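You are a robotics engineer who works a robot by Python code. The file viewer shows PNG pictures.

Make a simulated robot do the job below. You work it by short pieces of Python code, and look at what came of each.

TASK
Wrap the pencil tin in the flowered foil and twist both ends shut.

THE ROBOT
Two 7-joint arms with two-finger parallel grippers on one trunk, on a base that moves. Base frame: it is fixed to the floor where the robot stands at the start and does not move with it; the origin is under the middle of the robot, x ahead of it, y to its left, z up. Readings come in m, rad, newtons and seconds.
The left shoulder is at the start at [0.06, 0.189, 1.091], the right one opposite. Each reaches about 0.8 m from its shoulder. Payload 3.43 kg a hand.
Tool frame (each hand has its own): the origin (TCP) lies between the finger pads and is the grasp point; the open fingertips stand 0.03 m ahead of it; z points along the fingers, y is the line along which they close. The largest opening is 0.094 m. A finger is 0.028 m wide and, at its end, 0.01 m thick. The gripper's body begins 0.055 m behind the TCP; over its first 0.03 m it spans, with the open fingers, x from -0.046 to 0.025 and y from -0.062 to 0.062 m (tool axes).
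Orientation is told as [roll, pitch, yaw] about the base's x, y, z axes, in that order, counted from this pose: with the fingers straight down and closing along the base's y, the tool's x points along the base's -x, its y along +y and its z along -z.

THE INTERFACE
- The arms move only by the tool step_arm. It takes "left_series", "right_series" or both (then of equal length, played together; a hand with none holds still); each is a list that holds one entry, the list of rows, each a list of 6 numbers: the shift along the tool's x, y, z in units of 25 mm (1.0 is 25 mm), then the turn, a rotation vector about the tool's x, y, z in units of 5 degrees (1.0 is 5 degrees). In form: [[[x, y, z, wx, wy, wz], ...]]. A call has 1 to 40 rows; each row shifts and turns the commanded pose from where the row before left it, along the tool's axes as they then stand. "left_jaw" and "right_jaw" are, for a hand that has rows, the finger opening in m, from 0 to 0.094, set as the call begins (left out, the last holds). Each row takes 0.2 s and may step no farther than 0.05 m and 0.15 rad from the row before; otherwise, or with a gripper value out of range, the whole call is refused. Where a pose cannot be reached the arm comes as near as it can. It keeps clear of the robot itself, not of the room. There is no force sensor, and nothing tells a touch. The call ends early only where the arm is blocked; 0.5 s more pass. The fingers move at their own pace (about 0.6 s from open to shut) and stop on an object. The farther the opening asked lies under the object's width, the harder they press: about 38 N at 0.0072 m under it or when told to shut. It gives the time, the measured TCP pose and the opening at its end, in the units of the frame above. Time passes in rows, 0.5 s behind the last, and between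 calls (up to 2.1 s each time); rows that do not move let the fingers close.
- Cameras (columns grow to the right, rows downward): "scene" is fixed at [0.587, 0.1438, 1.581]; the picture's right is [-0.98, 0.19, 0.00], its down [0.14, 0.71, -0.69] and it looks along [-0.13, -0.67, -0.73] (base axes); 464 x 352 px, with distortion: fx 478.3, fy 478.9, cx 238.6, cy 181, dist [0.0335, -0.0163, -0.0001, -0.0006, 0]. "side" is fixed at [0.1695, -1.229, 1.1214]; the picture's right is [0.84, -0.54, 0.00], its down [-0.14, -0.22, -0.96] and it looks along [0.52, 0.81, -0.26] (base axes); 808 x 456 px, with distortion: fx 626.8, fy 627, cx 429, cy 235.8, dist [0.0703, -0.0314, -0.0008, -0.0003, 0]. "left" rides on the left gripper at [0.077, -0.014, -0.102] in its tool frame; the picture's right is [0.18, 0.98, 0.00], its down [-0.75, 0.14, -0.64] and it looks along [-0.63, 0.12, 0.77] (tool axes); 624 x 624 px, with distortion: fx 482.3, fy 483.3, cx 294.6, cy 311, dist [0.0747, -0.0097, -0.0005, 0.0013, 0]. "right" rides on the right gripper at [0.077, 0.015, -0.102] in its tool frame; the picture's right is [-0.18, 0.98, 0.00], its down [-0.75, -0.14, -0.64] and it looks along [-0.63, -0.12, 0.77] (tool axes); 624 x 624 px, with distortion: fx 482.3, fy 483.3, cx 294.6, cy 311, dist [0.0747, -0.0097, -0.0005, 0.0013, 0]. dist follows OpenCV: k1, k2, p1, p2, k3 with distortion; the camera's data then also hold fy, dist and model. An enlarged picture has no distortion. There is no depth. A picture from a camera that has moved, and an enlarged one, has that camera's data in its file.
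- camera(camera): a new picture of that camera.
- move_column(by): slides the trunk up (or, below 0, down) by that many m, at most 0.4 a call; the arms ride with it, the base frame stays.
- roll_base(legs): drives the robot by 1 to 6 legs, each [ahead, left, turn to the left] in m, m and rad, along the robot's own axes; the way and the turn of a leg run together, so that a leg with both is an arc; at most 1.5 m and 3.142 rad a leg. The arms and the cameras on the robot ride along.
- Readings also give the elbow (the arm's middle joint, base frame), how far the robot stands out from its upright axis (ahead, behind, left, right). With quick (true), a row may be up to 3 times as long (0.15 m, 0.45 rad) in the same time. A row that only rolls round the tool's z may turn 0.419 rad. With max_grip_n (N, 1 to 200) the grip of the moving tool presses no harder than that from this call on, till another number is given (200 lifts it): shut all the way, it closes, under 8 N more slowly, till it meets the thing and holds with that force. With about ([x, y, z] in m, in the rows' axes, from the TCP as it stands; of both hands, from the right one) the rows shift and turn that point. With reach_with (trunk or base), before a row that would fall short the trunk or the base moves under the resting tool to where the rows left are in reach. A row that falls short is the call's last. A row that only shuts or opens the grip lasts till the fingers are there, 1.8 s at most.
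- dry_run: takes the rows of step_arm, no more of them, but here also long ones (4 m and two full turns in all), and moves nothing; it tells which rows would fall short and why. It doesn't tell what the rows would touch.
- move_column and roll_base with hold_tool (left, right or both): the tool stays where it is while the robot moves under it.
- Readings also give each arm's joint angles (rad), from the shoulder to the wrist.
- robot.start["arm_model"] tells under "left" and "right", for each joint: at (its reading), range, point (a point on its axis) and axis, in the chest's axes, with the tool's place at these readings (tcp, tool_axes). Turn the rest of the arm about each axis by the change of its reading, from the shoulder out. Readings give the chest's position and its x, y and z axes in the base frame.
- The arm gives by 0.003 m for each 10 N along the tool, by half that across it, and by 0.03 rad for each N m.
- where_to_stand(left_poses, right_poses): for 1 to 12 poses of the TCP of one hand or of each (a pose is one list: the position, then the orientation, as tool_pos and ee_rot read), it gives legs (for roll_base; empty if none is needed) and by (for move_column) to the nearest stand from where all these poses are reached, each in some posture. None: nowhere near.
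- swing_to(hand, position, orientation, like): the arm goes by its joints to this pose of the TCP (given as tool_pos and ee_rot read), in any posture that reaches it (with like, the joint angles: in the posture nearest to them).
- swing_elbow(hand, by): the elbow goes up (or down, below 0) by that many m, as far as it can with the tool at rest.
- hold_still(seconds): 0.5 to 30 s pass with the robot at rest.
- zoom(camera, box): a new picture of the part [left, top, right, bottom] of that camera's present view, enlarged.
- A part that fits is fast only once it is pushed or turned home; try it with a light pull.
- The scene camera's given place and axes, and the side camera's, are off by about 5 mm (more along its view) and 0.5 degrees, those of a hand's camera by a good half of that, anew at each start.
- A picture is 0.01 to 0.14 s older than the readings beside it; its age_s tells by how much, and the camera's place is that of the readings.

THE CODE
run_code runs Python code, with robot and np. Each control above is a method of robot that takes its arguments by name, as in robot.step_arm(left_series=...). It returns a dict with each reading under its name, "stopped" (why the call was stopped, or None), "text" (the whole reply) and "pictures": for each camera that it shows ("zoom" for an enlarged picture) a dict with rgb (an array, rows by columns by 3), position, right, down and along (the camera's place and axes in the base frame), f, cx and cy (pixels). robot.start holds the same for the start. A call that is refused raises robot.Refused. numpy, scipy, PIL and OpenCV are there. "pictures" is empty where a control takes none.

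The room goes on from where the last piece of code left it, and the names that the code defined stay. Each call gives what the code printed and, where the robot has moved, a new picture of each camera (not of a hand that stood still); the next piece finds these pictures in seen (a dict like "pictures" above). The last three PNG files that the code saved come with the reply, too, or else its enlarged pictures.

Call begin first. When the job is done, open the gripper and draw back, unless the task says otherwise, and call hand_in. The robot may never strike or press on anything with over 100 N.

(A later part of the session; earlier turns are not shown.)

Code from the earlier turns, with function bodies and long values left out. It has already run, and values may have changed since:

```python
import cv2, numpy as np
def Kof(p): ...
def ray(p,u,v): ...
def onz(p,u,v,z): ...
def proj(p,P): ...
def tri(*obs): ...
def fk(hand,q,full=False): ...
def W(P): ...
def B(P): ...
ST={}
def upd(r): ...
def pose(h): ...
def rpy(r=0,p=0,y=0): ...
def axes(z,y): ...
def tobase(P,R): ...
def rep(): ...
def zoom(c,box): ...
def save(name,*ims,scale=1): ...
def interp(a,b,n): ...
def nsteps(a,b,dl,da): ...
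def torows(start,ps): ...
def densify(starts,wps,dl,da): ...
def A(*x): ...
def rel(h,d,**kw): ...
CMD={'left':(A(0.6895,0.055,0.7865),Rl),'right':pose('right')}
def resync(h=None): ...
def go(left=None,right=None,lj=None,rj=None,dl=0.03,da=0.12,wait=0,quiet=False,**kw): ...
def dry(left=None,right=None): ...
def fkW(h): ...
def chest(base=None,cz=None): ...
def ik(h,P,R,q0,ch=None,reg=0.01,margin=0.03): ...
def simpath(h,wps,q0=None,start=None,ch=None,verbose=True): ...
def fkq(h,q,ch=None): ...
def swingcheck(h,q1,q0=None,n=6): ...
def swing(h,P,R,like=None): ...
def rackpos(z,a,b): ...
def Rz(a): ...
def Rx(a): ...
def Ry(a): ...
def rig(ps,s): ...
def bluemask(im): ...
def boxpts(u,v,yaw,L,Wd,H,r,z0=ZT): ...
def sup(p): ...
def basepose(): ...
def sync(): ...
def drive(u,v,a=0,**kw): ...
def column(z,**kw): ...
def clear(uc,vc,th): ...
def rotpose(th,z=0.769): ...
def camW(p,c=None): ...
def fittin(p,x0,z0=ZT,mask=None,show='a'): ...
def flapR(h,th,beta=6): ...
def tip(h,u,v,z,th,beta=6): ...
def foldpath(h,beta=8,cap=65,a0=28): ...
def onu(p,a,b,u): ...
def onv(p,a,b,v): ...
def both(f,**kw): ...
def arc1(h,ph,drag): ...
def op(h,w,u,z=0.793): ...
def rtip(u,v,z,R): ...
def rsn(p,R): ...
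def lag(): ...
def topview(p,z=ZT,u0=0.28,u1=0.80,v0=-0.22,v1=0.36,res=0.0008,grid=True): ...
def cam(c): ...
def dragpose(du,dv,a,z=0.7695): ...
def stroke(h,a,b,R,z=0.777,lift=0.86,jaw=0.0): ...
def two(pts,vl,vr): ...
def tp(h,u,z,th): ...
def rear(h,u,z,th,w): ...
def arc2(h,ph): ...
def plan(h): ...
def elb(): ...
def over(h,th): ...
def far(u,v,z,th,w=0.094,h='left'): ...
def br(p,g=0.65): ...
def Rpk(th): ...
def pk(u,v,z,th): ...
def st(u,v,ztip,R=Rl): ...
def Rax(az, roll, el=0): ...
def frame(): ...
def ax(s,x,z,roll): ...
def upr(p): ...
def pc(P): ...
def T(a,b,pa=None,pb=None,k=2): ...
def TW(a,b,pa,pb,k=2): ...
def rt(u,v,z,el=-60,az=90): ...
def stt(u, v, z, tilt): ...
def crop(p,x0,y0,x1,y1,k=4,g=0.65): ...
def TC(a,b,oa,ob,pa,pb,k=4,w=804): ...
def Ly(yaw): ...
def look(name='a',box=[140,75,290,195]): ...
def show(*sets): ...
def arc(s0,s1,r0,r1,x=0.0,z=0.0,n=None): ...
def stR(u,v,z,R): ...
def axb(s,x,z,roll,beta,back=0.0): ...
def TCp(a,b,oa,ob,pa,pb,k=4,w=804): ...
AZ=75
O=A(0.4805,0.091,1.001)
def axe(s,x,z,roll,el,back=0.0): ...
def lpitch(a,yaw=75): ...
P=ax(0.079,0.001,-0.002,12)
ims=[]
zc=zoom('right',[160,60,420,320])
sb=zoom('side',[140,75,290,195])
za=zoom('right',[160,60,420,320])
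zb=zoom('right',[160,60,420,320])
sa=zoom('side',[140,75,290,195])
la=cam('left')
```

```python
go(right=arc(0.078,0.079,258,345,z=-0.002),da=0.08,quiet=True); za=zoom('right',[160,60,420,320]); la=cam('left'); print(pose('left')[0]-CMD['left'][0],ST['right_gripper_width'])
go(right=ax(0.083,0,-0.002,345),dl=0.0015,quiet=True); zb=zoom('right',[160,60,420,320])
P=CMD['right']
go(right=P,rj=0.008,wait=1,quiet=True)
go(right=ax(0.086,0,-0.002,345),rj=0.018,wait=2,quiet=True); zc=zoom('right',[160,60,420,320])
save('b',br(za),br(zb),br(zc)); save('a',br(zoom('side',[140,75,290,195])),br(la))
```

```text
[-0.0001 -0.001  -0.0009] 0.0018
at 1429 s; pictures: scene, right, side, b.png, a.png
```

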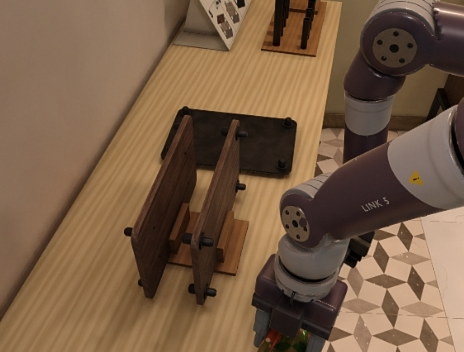

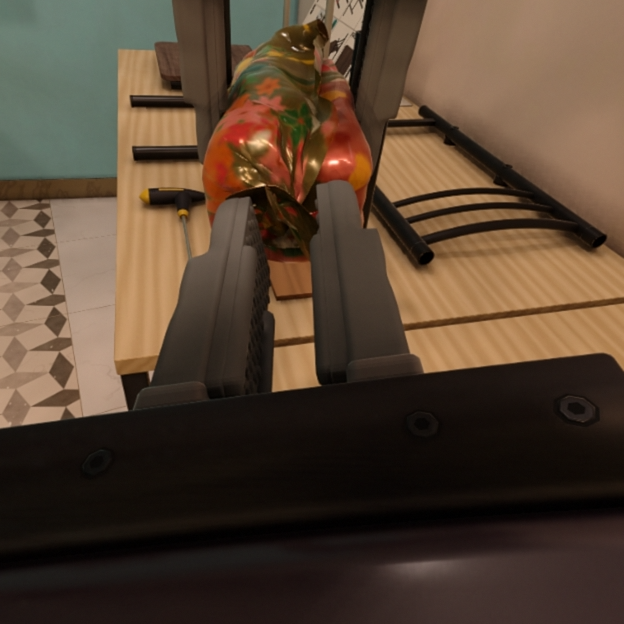

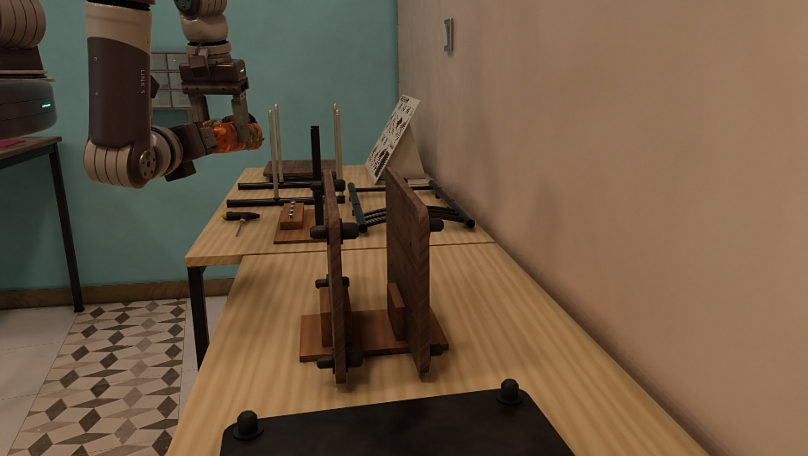

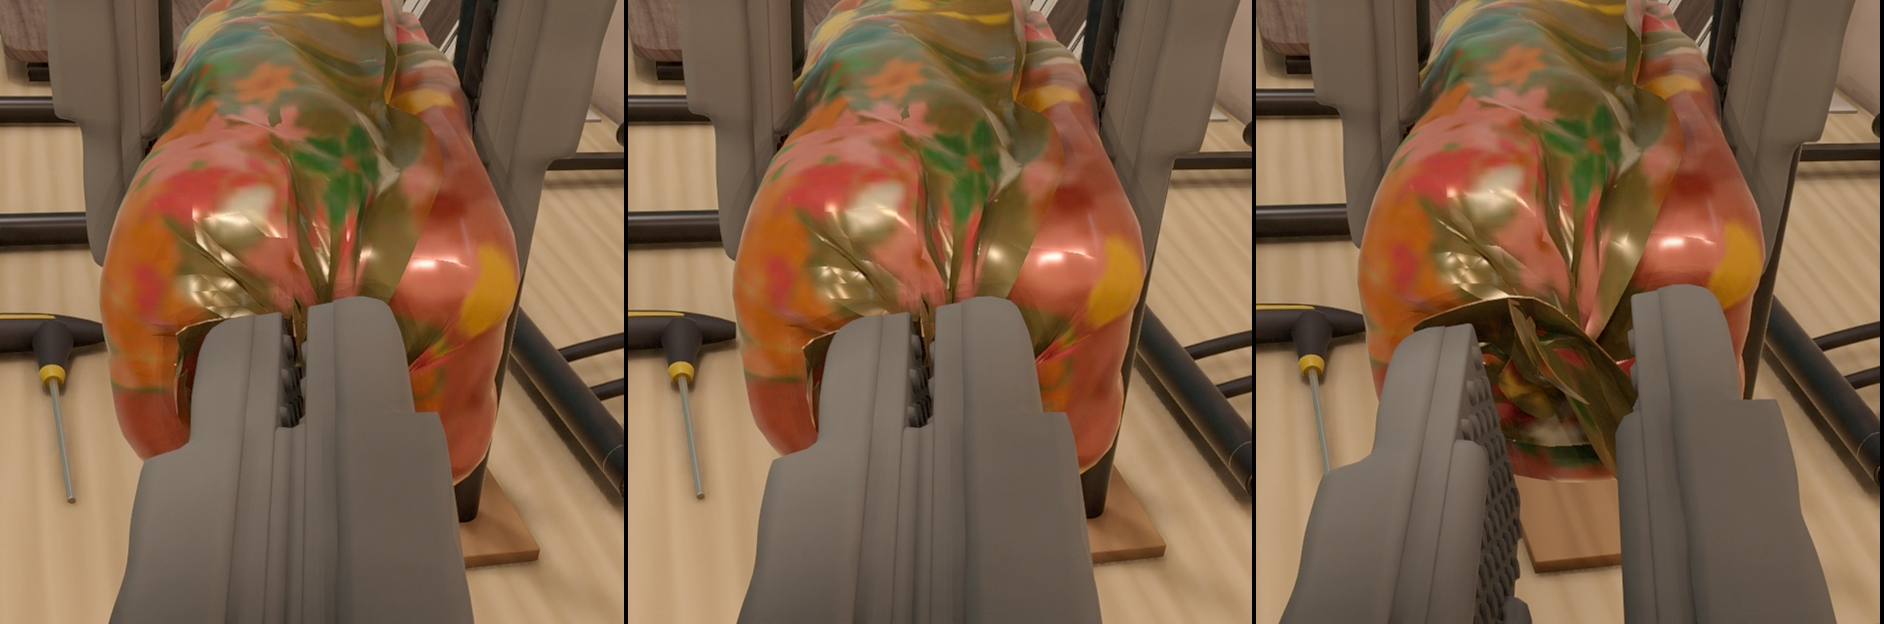

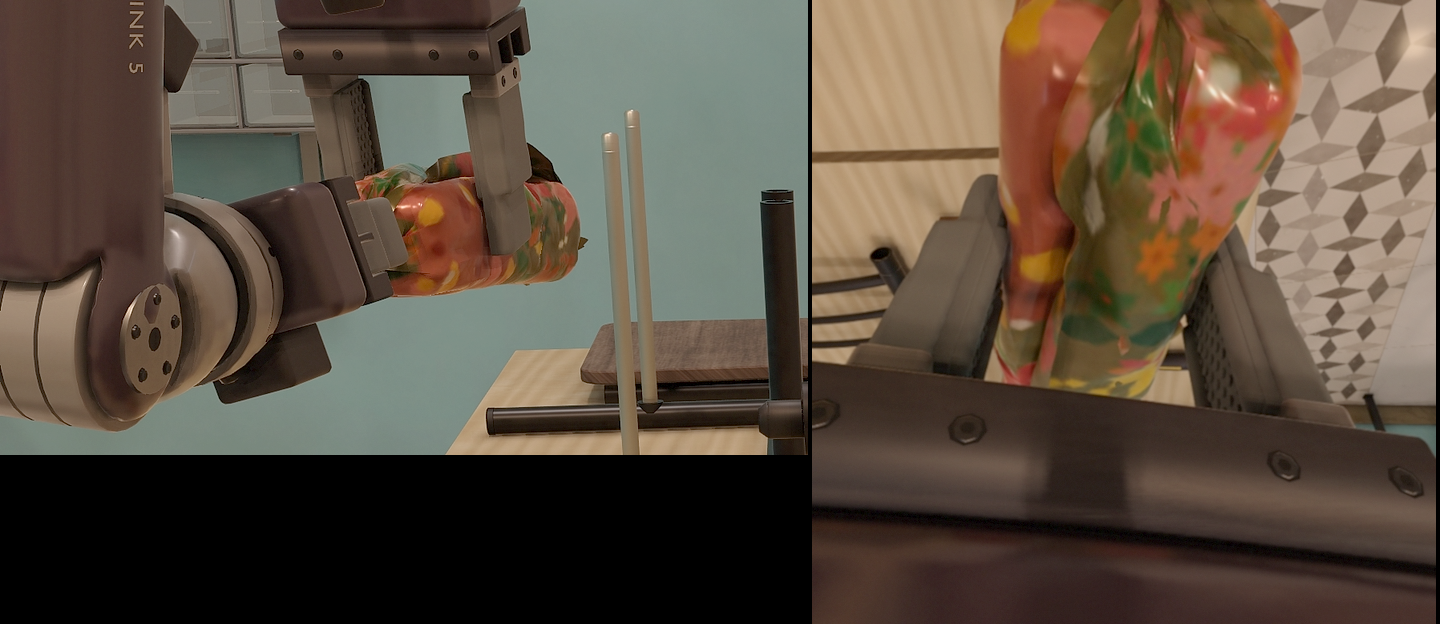

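```python
import inspect
print(pose('left')); print(pose('right'))
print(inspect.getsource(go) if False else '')
print(CMD)
p=cam('right'); q=zoom('side',[140,75,290,195]); s=cam('scene')
save('a',br(p)); save('b',q); save('c',s,scale=2)
```

```text
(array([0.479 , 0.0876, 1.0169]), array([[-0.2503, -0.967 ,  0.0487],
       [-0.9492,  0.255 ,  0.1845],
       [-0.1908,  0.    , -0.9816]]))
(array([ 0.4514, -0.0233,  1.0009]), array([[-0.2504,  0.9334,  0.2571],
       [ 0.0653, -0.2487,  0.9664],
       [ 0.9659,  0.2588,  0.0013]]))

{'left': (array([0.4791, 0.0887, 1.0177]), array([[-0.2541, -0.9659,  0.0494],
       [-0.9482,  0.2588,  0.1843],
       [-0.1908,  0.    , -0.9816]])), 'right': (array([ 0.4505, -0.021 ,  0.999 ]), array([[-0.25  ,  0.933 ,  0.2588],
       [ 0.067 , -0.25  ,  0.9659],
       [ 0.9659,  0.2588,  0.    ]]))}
at 1429 s; pictures: a.png, b.png, c.png
```

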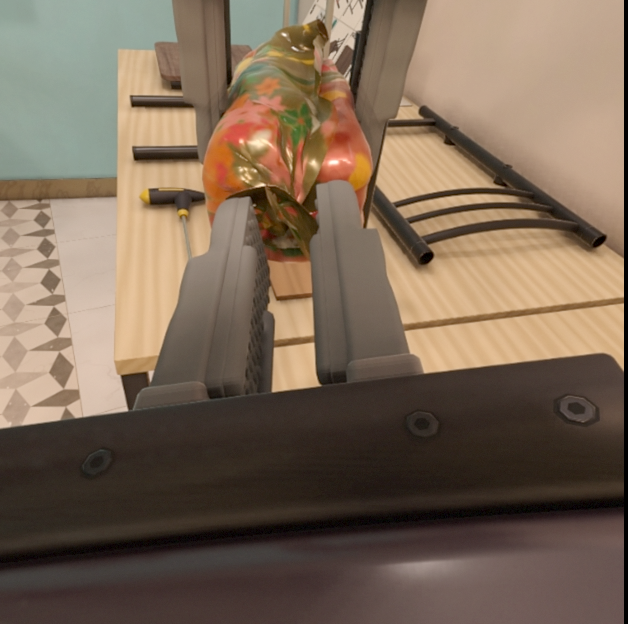

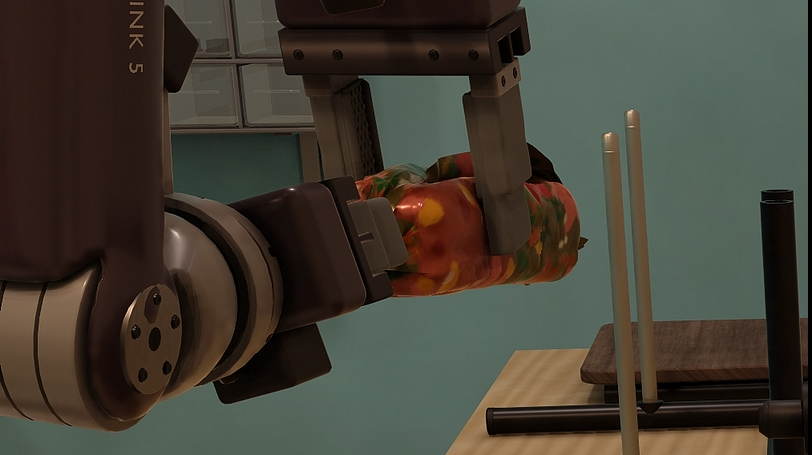

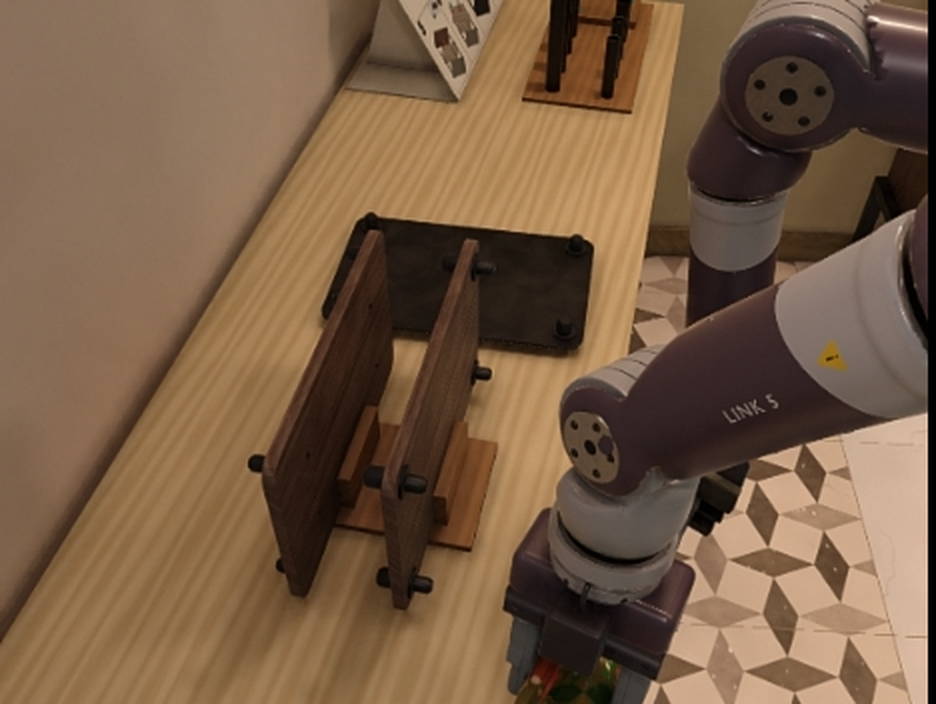

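```python
r=go(right=[ax(0.088,0,-0.002,345)],rj=0.03,wait=2)
p1=cam('right'); l1=cam('left')
r=go(right=[ax(0.100,0,-0.002,345)],rj=0.03,dl=0.004,wait=1)
p2=cam('right'); l2=cam('left')
save('a',crop(p1,170,100,430,360,2),crop(p2,170,100,430,360,2)); save('b',br(l1),br(l2))
```

```text
right at [ 0.4503 -0.0239  1.0004] err [ 0.3 -1.   1.4] ang [0.1 0.  0.1] w 0.0304 q [ 0.23  0.97  0.43  1.88 -1.54 -1.58  2.74]
right at [ 0.4481 -0.0369  1.0011] err [ 1.2 -2.4  2.1] ang [ 0.1  0.  -0. ] w 0.0304 q [ 0.27  0.97  0.43  1.88 -1.58 -1.57  2.74]
at 1431 s; pictures: scene, right, side, a.png, b.png
```

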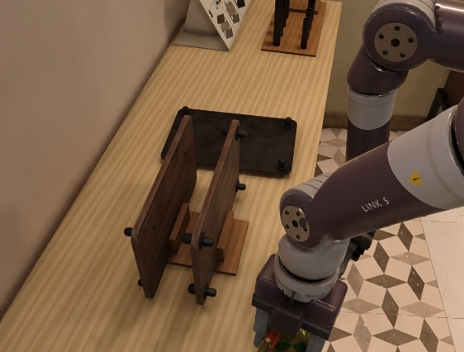

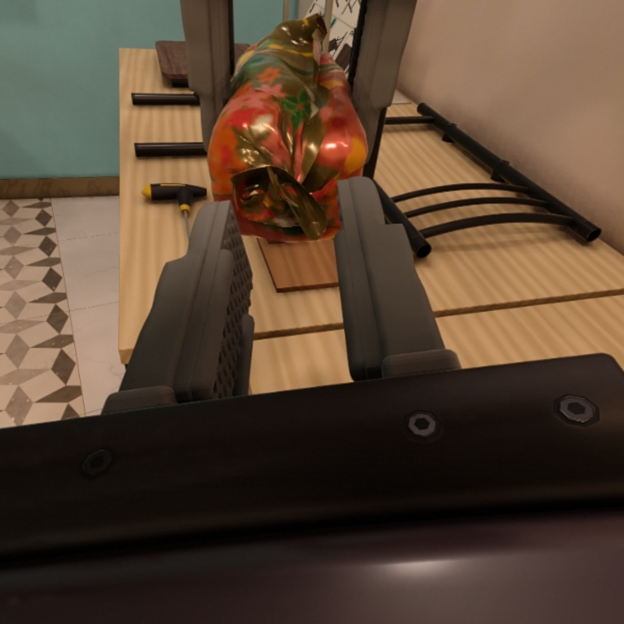

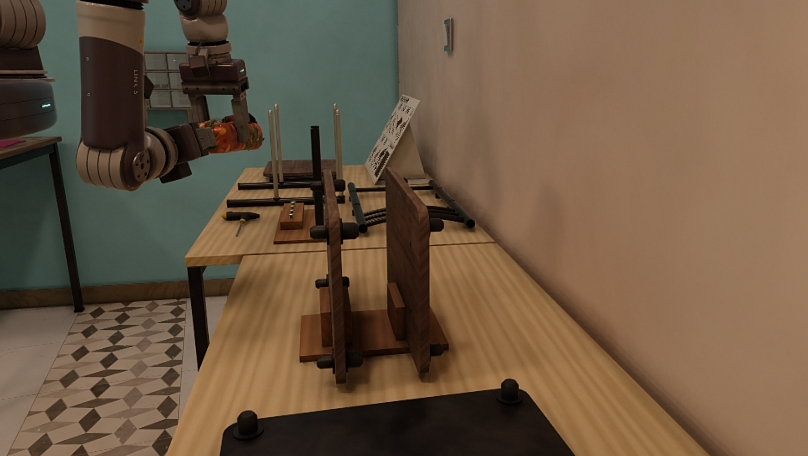

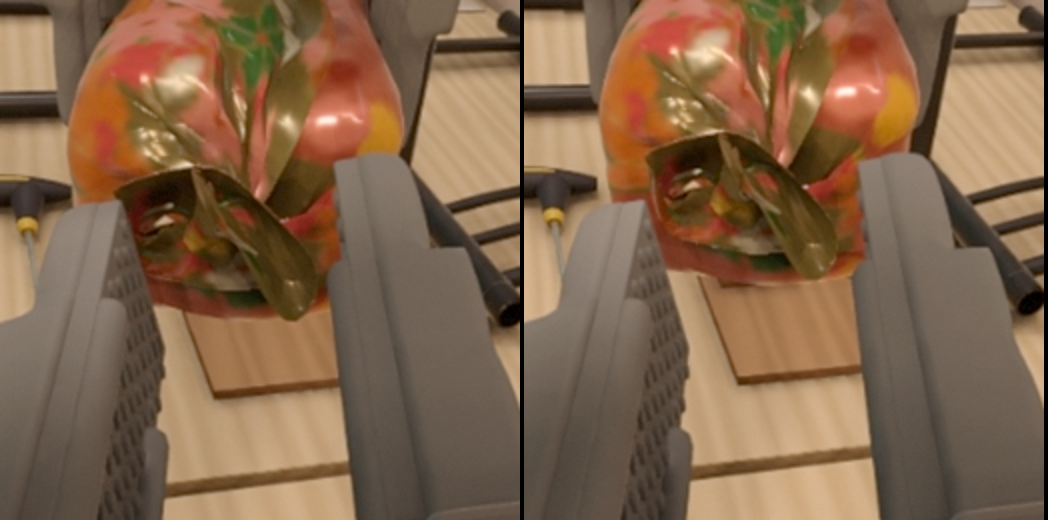

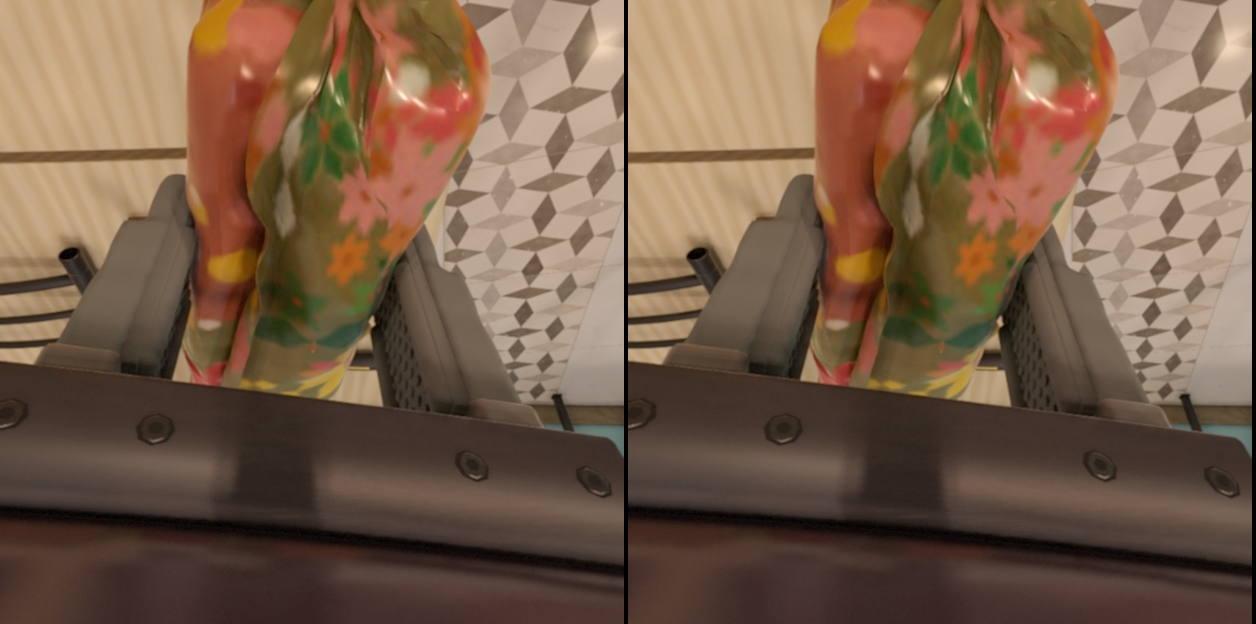

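```python
r=go(right=[ax(0.115,0,-0.002,345)],rj=0.094,dl=0.005,wait=2)
PB={}
PB[345]=cam('right')
for r0,r1 in [(345,270),(270,180),(180,90)]:
    r=go(right=arc(0.115,0.115,r0,r1,0,-0.002),wait=1,quiet=True)
    PB[r1]=cam('right')
save('a',*[crop(PB[k],150,40,450,340,2) for k in (345,270)]); save('b',*[crop(PB[k],150,40,450,340,2) for k in (180,90)])
```

```text
right at [ 0.4429 -0.0496  1.0019] err [-0.1 -0.6  2.9] ang [ 0.2  0.2 -0. ] w 0.0942 q [ 0.32  0.96  0.43  1.88 -1.63 -1.56  2.74]
at 1441 s; pictures: scene, right, side, a.png, b.png
```

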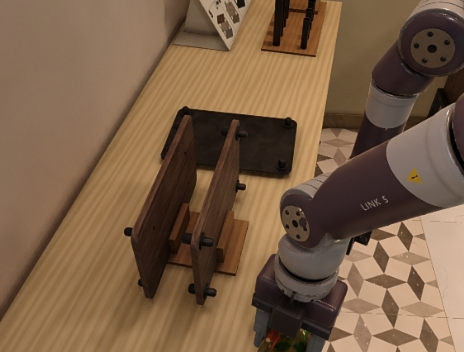

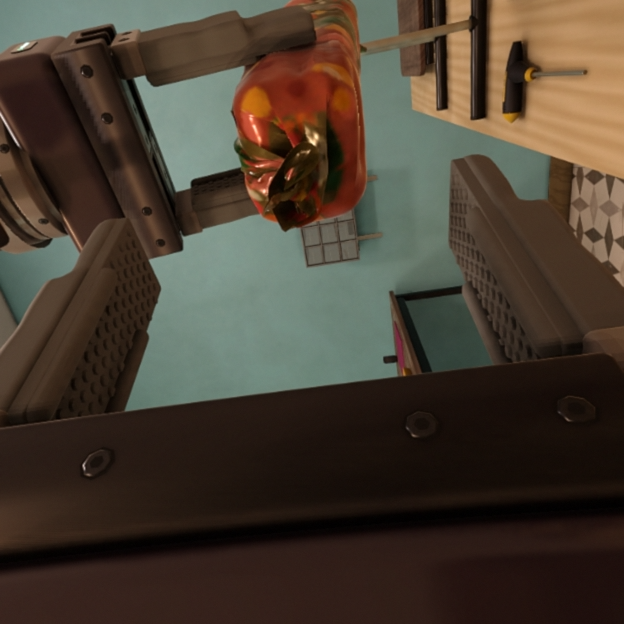

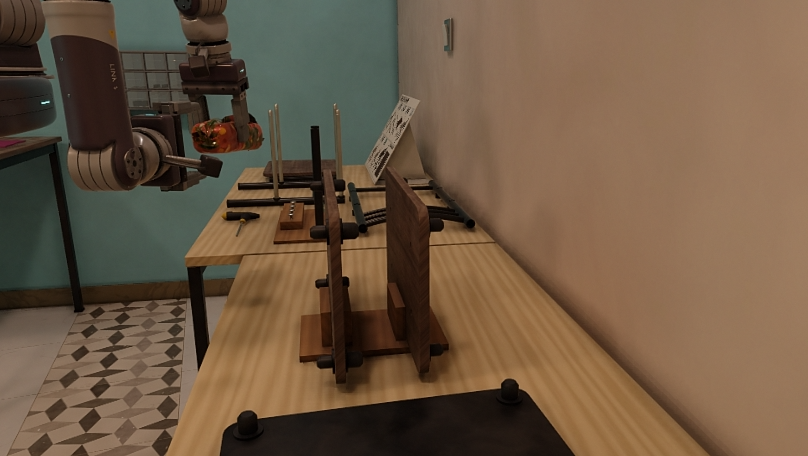

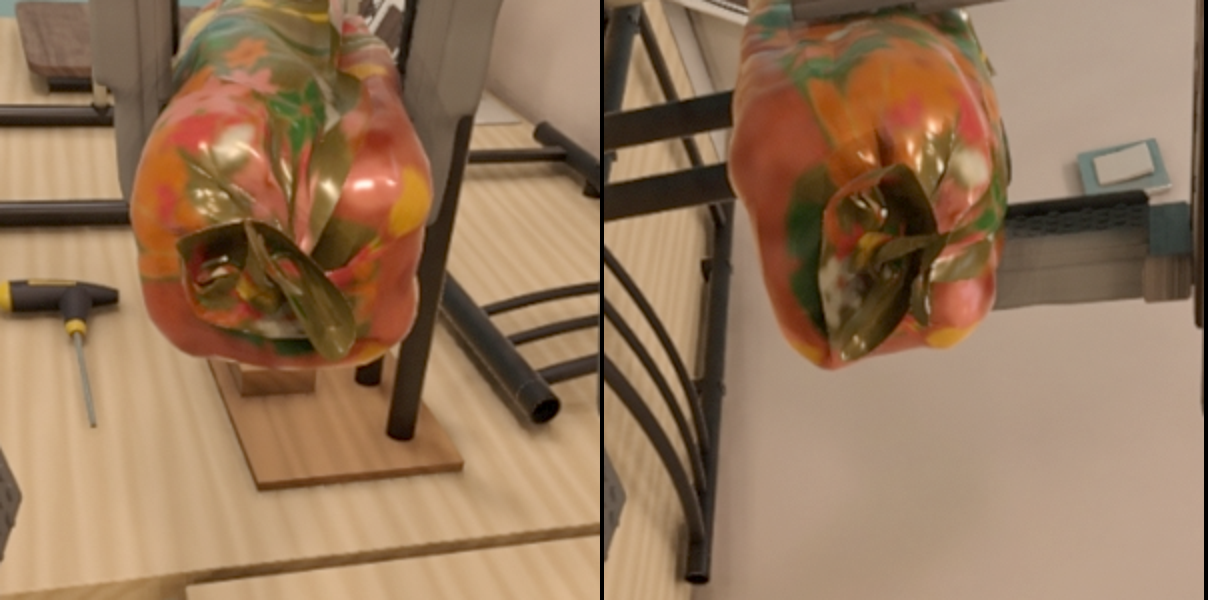

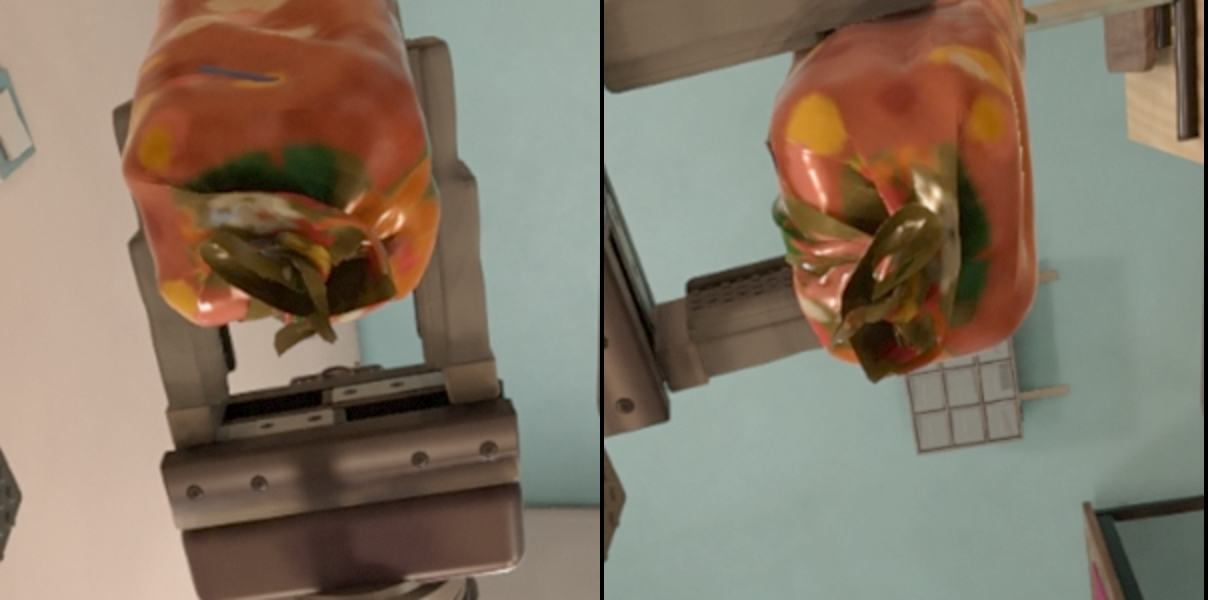

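```python
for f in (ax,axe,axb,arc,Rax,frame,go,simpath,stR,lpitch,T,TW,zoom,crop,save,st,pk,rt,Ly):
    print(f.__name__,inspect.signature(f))
print(AZ,O,frame())
z=zoom('right',[230,90,400,260]); save('a',br(z))
```

```text
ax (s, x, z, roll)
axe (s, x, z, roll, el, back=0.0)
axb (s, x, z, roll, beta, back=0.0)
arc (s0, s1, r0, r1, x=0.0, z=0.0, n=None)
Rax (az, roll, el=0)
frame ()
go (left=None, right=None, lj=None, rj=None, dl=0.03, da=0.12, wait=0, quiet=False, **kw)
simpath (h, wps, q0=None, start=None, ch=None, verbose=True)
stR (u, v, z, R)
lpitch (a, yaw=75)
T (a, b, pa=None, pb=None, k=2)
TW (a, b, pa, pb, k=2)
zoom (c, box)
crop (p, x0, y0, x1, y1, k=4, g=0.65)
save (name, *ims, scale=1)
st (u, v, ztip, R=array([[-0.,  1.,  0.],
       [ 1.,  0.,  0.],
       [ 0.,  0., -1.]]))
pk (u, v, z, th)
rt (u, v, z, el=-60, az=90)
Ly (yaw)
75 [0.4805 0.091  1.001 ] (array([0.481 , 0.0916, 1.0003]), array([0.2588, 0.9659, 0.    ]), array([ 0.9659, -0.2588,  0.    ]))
at 1441 s; pictures: a.png
```

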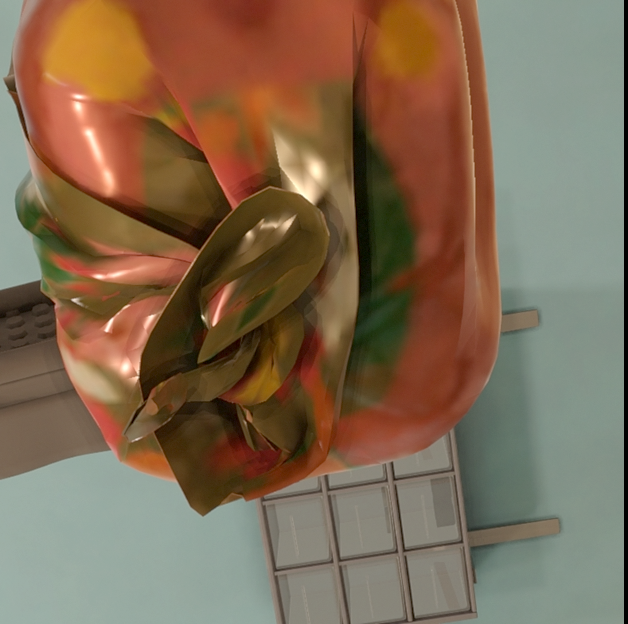

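```python
r=go(right=arc(0.115,0.17,90,180,0,-0.002),wait=0)
L75=lpitch(11)
print(L75)
for y in (55,30,5): print(y,np.round(lpitch(11,y)[0],4))
simpath('left',[lpitch(11,y) for y in (55,30,5)])
```

```text
right at [ 0.4294 -0.104   1.0016] err [ 0.7 -1.8  2.6] ang [ 0.2 -0.  -0.2] w 0.0942 q [ 0.51  0.79  0.78  1.6  -1.82 -1.57 -0.03]
(array([0.4791, 0.0887, 1.0177]), array([[-0.2541, -0.9659,  0.0494],
       [-0.9482,  0.2588,  0.1843],
       [-0.1908,  0.    , -0.9816]]))
55 [0.478  0.0892 1.0177]
30 [0.477  0.0903 1.0177]
5 [0.4766 0.0917 1.0177]
  [0.478 0.089 1.018] q [-0.45  0.38  0.46  1.71 -0.35  0.59  1.7 ] err 0.0
  [0.477 0.09  1.018] q [-0.43  0.34  0.46  1.79 -0.36  0.47  1.27] err 0.0
  [0.477 0.092 1.018] q [-0.39  0.33  0.42  1.87 -0.26  0.36  0.72] err 0.0
at 1445 s; pictures: scene, right, side
```

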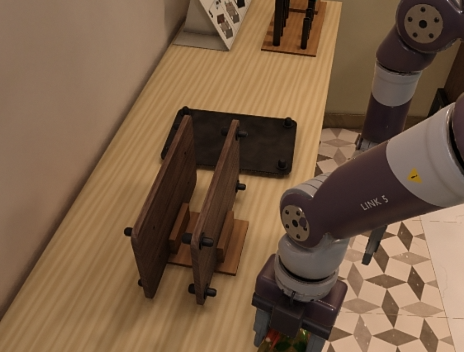

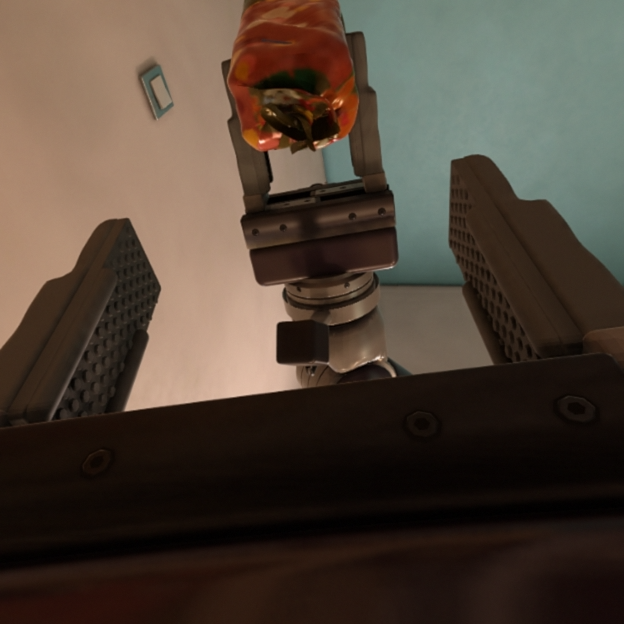

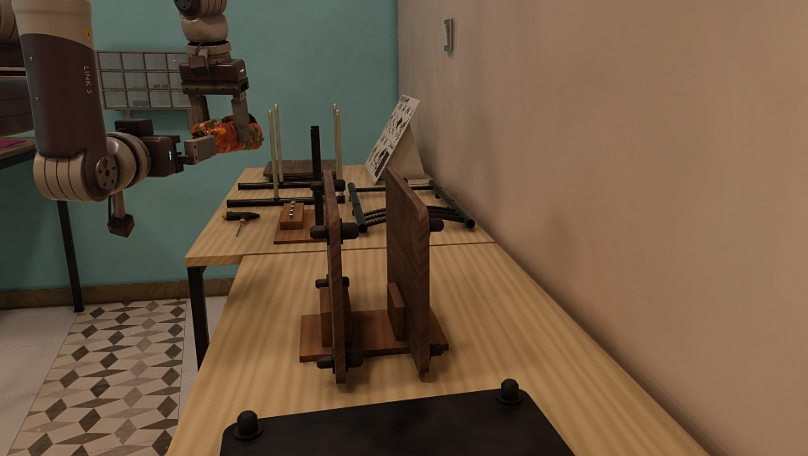

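```python
r=go(left=[lpitch(11,y) for y in (55,30,5)],da=0.07,wait=1)
p=cam('right'); z=zoom('side',[150,70,330,200])
save('a',br(z)); save('b',br(p))
```

```text
left at [0.4769 0.0909 1.0172] err [ 0.3 -0.8 -0.5] ang [-0.2  0.4  0.4] w 0.0562 q [-0.39  0.33  0.44  1.86 -0.24  0.37  0.7 ]
at 1449 s; pictures: scene, right, left, side, a.png, b.png
```

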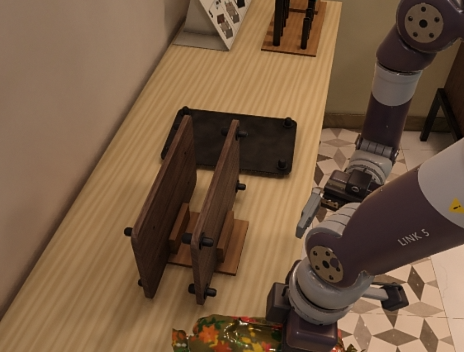

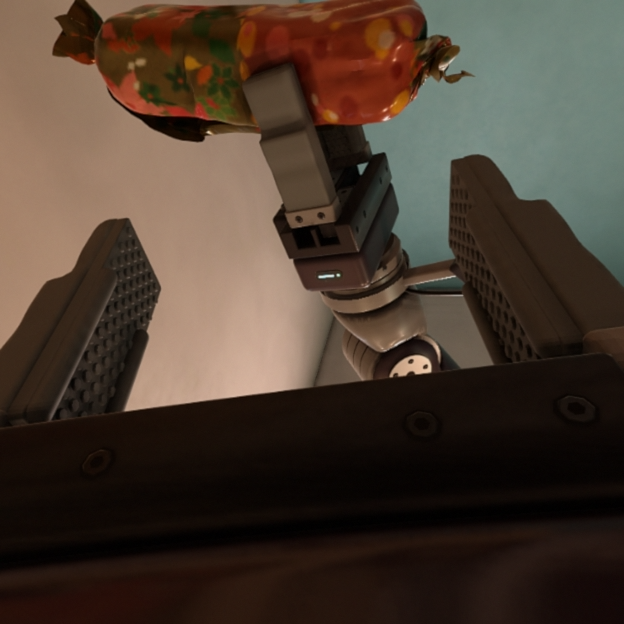

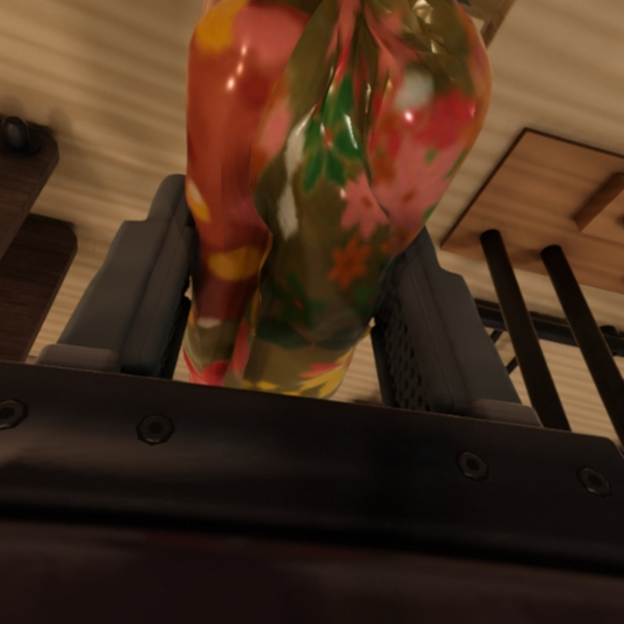

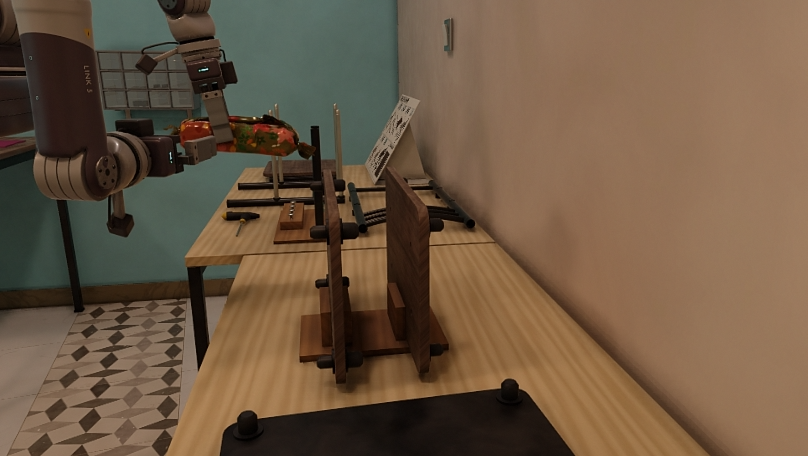

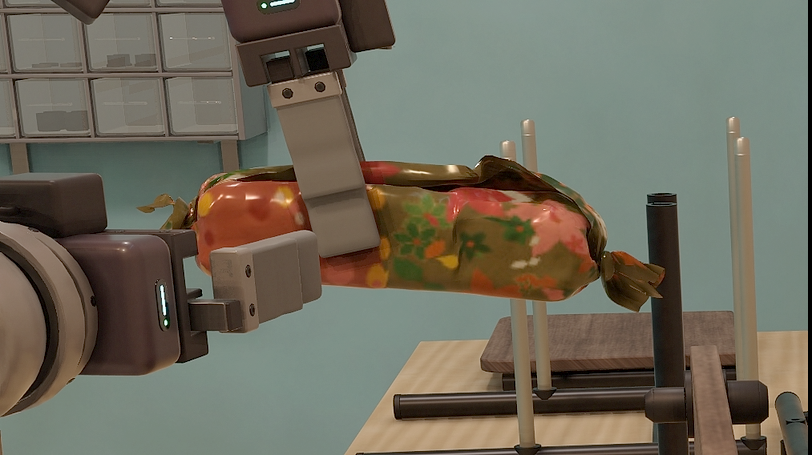

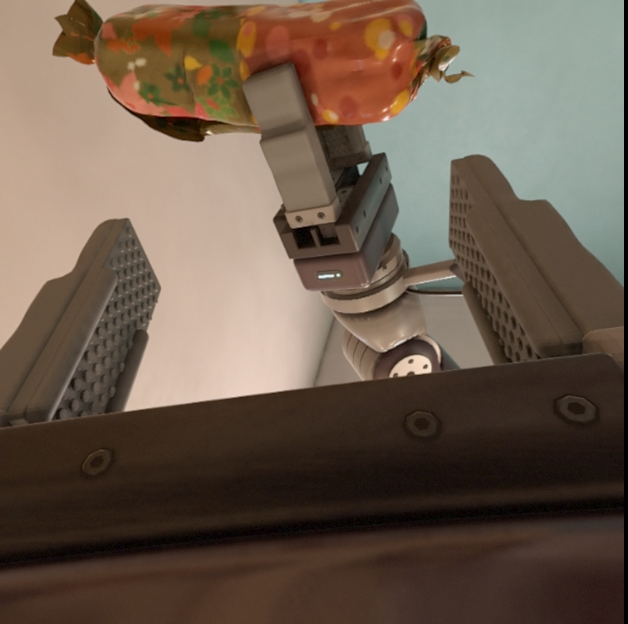

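```python
z1=zoom('right',[370,0,500,130]); z2=zoom('right',[30,0,160,130])
save('a',br(z1),br(z2))
z3=zoom('side',[160,100,220,160]); save('b',br(z3))
```

```text
at 1449 s; pictures: a.png, b.png
```

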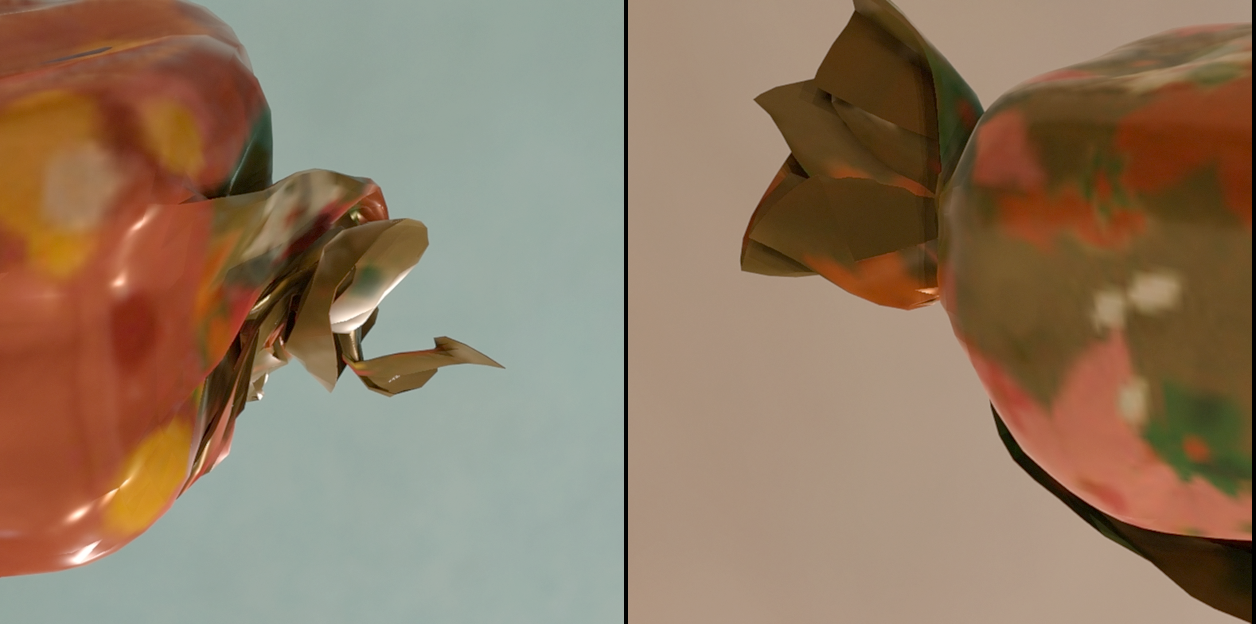

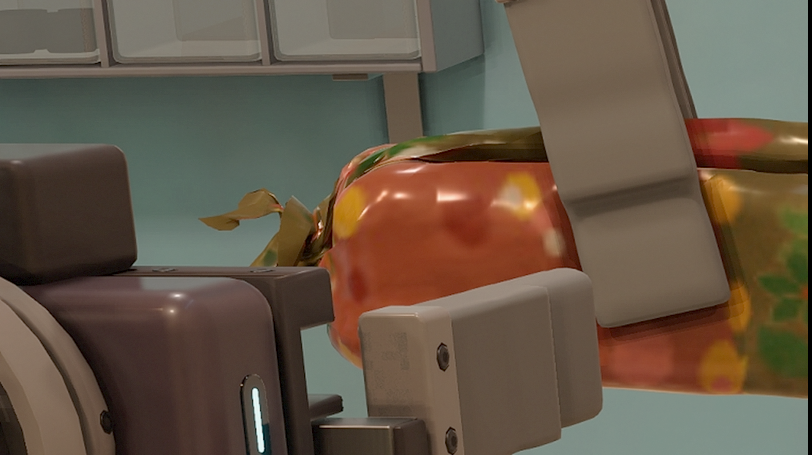

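```python
r=go(left=[lpitch(11,y) for y in (30,55,75)],da=0.07,wait=1)
r=go(right=arc(0.17,0.105,180,212,0,-0.002),wait=2,quiet=True)
PB={}
PB[212]=cam('right')
r=go(right=arc(0.105,0.105,212,122,0,-0.002),wait=2,quiet=True)
PB[122]=cam('right')
r=go(right=arc(0.105,0.105,122,32,0,-0.002),wait=2,quiet=True)
PB[32]=cam('right')
save('a',*[crop(PB[k],200,90,400,290,3) for k in (212,122)]); save('b',crop(PB[32],200,90,400,290,3))
```

```text
left at [0.479  0.0872 1.0171] err [-0.2 -1.5 -0.6] ang [-0.2  0.3 -0. ] w 0.0562 q [-0.45  0.41  0.47  1.64 -0.29  0.69  1.99]
at 1462 s; pictures: scene, right, left, side, a.png, b.png
```

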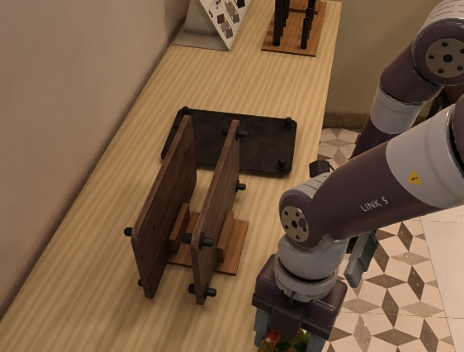

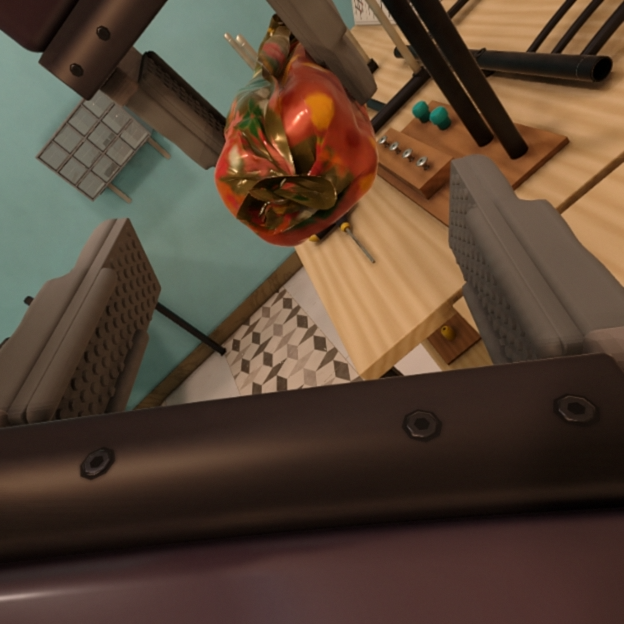

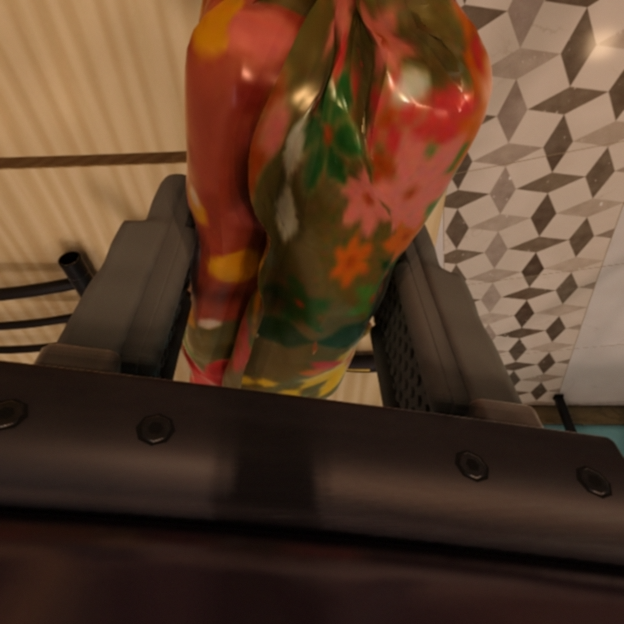

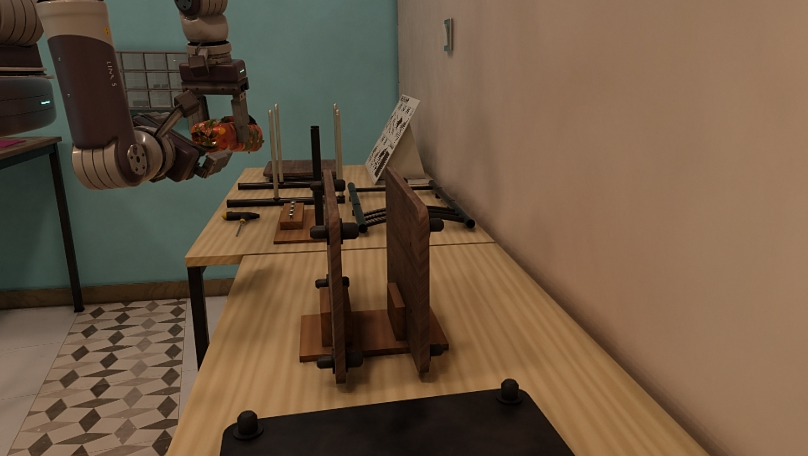

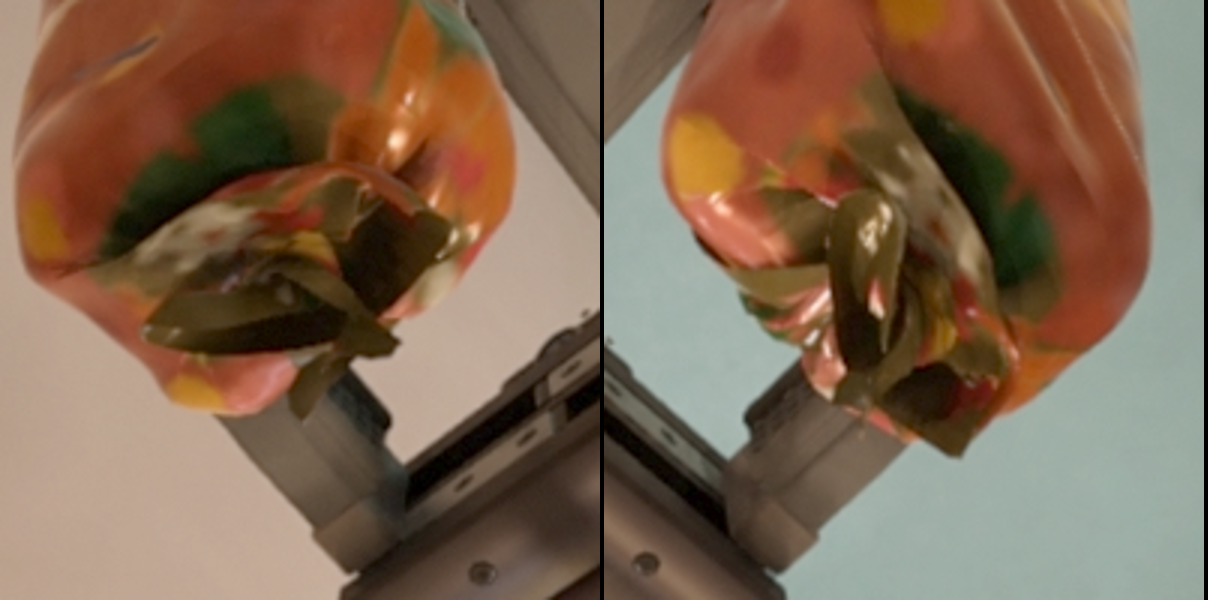

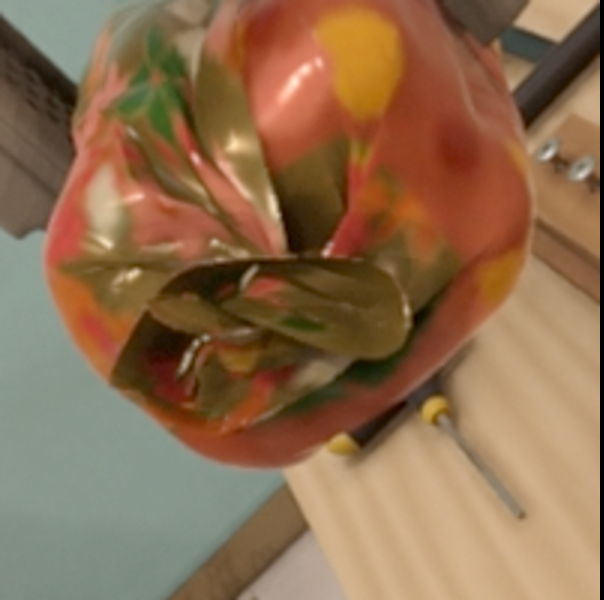

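```python
import cv2
Wr=np.array([[np.cos(0.4),-np.sin(0.4),0],[np.sin(0.4),np.cos(0.4),0],[0,0,1]])
def ray2(p,x,y):
    K=np.array([[p['f'],0,p['cx']],[0,p.get('fy',p['f']),p['cy']],[0,0,1]])
    d=np.array(p.get('dist',[0,0,0,0,0]),float)
    n=cv2.undistortPoints(np.array([[[x,y]]],float),K,d)[0,0]
    v=n[0]*np.array(p['right'])+n[1]*np.array(p['down'])+np.array(p['along'])
    return Wr@np.array(p['position']),Wr@v/np.linalg.norm(v)
def tri2(obs):
    M=np.zeros((3,3));b=np.zeros(3);R=[]
    for p,x,y in obs:
        o,v=ray2(p,x,y);P=np.eye(3)-np.outer(v,v);M+=P;b+=P@o;R.append((o,P))
    X=np.linalg.solve(M,b)
    return X,[round(1000*float(np.linalg.norm(P@(X-o))),1) for o,P in R]
def sxz(X):
    o,a,b=frame(); d=X-o
    return np.round([-d@a,d@b,d[2]],4)
c=lambda k,x,y:(PB[k],200+x/3,90+y/3)
F={'yellow':[c(212,305,242),c(122,331,335),c(32,240,357)],
'corner':[c(212,450,228),c(122,358,455),c(32,112,385)],
'looptip':[c(212,143,335),c(122,261,195),c(32,410,320)],
'neck':[c(122,226,255),c(32,295,255)],
'blob':[c(212,195,390),c(122,101,155),c(32,360,60)],
'blob2':[c(212,45,230),c(122,305,15),c(32,500,280)]}
for k,v in F.items():
    X,e=tri2(v);print(k,sxz(X),e)
pp,RR=pose('right'); print(sxz(pp+0.03*RR[:,2]))
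```

```text
yellow [-0.0795 -0.0924 -0.0018] [1.3, 0.7, 1.2]
corner [-0.0725 -0.1044  0.0068] [0.8, 0.3, 1.0]
looptip [-0.0812 -0.0716 -0.0089] [0.6, 0.7, 0.8]
neck [-0.0883 -0.0817  0.0027] [1.7, 1.7]
blob [-0.1077 -0.0716  0.0095] [1.3, 0.2, 1.3]
blob2 [-0.1011 -0.0729 -0.0209] [0.8, 0.4, 0.7]
[0.108  0.0014 0.0011]
at 1462 s; pictures: none, as the robot has not moved
```

```python
print(PB[32]['position'], pp+RR@np.array([0.077,0.015,-0.102]), PB[32].keys())
Wr=np.eye(3)
for k,v in F.items():
    X,e=tri2(v);print(k,sxz(X),e)
```

```text
[ 0.4705 -0.1537  1.0577] [ 0.4698 -0.1537  1.0585] dict_keys(['position', 'right', 'down', 'along', 'f', 'cx', 'cy', 'fy', 'dist', 'model', 'age_s', 'rgb'])
yellow [ 0.0787 -0.0058 -0.0018] [1.3, 0.7, 1.2]
corner [ 0.0805 -0.0196  0.0068] [0.8, 0.3, 1.0]
looptip [ 0.0853  0.014  -0.0089] [0.6, 0.7, 0.8]
neck [0.0748 0.0074 0.0027] [1.7, 1.7]
blob [0.0609 0.0243 0.0095] [1.3, 0.2, 1.3]
blob2 [ 0.0665  0.0206 -0.0209] [0.8, 0.4, 0.7]
at 1462 s; pictures: none, as the robot has not moved
```

```python
r=go(right=arc(0.105,0.100,32,115,-0.002,-0.003),rj=0.04,wait=1,quiet=True)
r=go(right=[ax(0.084,-0.002,-0.003,115)],rj=0.04,dl=0.005,wait=2)
p1=cam('right')
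r=go(right=[ax(0.073,-0.002,-0.003,115)],rj=0.04,dl=0.003,wait=2)
p2=cam('right')
def tip():
    pp,RR=pose('right'); return sxz(pp+0.03*RR[:,2])
print(tip())
save('a',crop(p1,170,100,430,360,2),crop(p2,170,100,430,360,2)); save('b',br(zoom('side',[170,100,250,170])))
```

```text
right at [ 0.4502 -0.0208  0.9994] err [ 1.2 -2.2  1.4] ang [-0.3 -0.2 -0.3] w 0.0398 q [ 0.22  0.66  1.    1.48 -1.53 -1.57 -1.14]
right at [ 0.4521 -0.0093  0.999 ] err [ 0.2 -1.3  1. ] ang [-0.3 -0.2 -0.3] w 0.0398 q [ 0.18  0.66  1.    1.48 -1.49 -1.57 -1.14]
[ 0.0758  0.0004 -0.0011]
at 1468 s; pictures: scene, right, side, a.png, b.png
```

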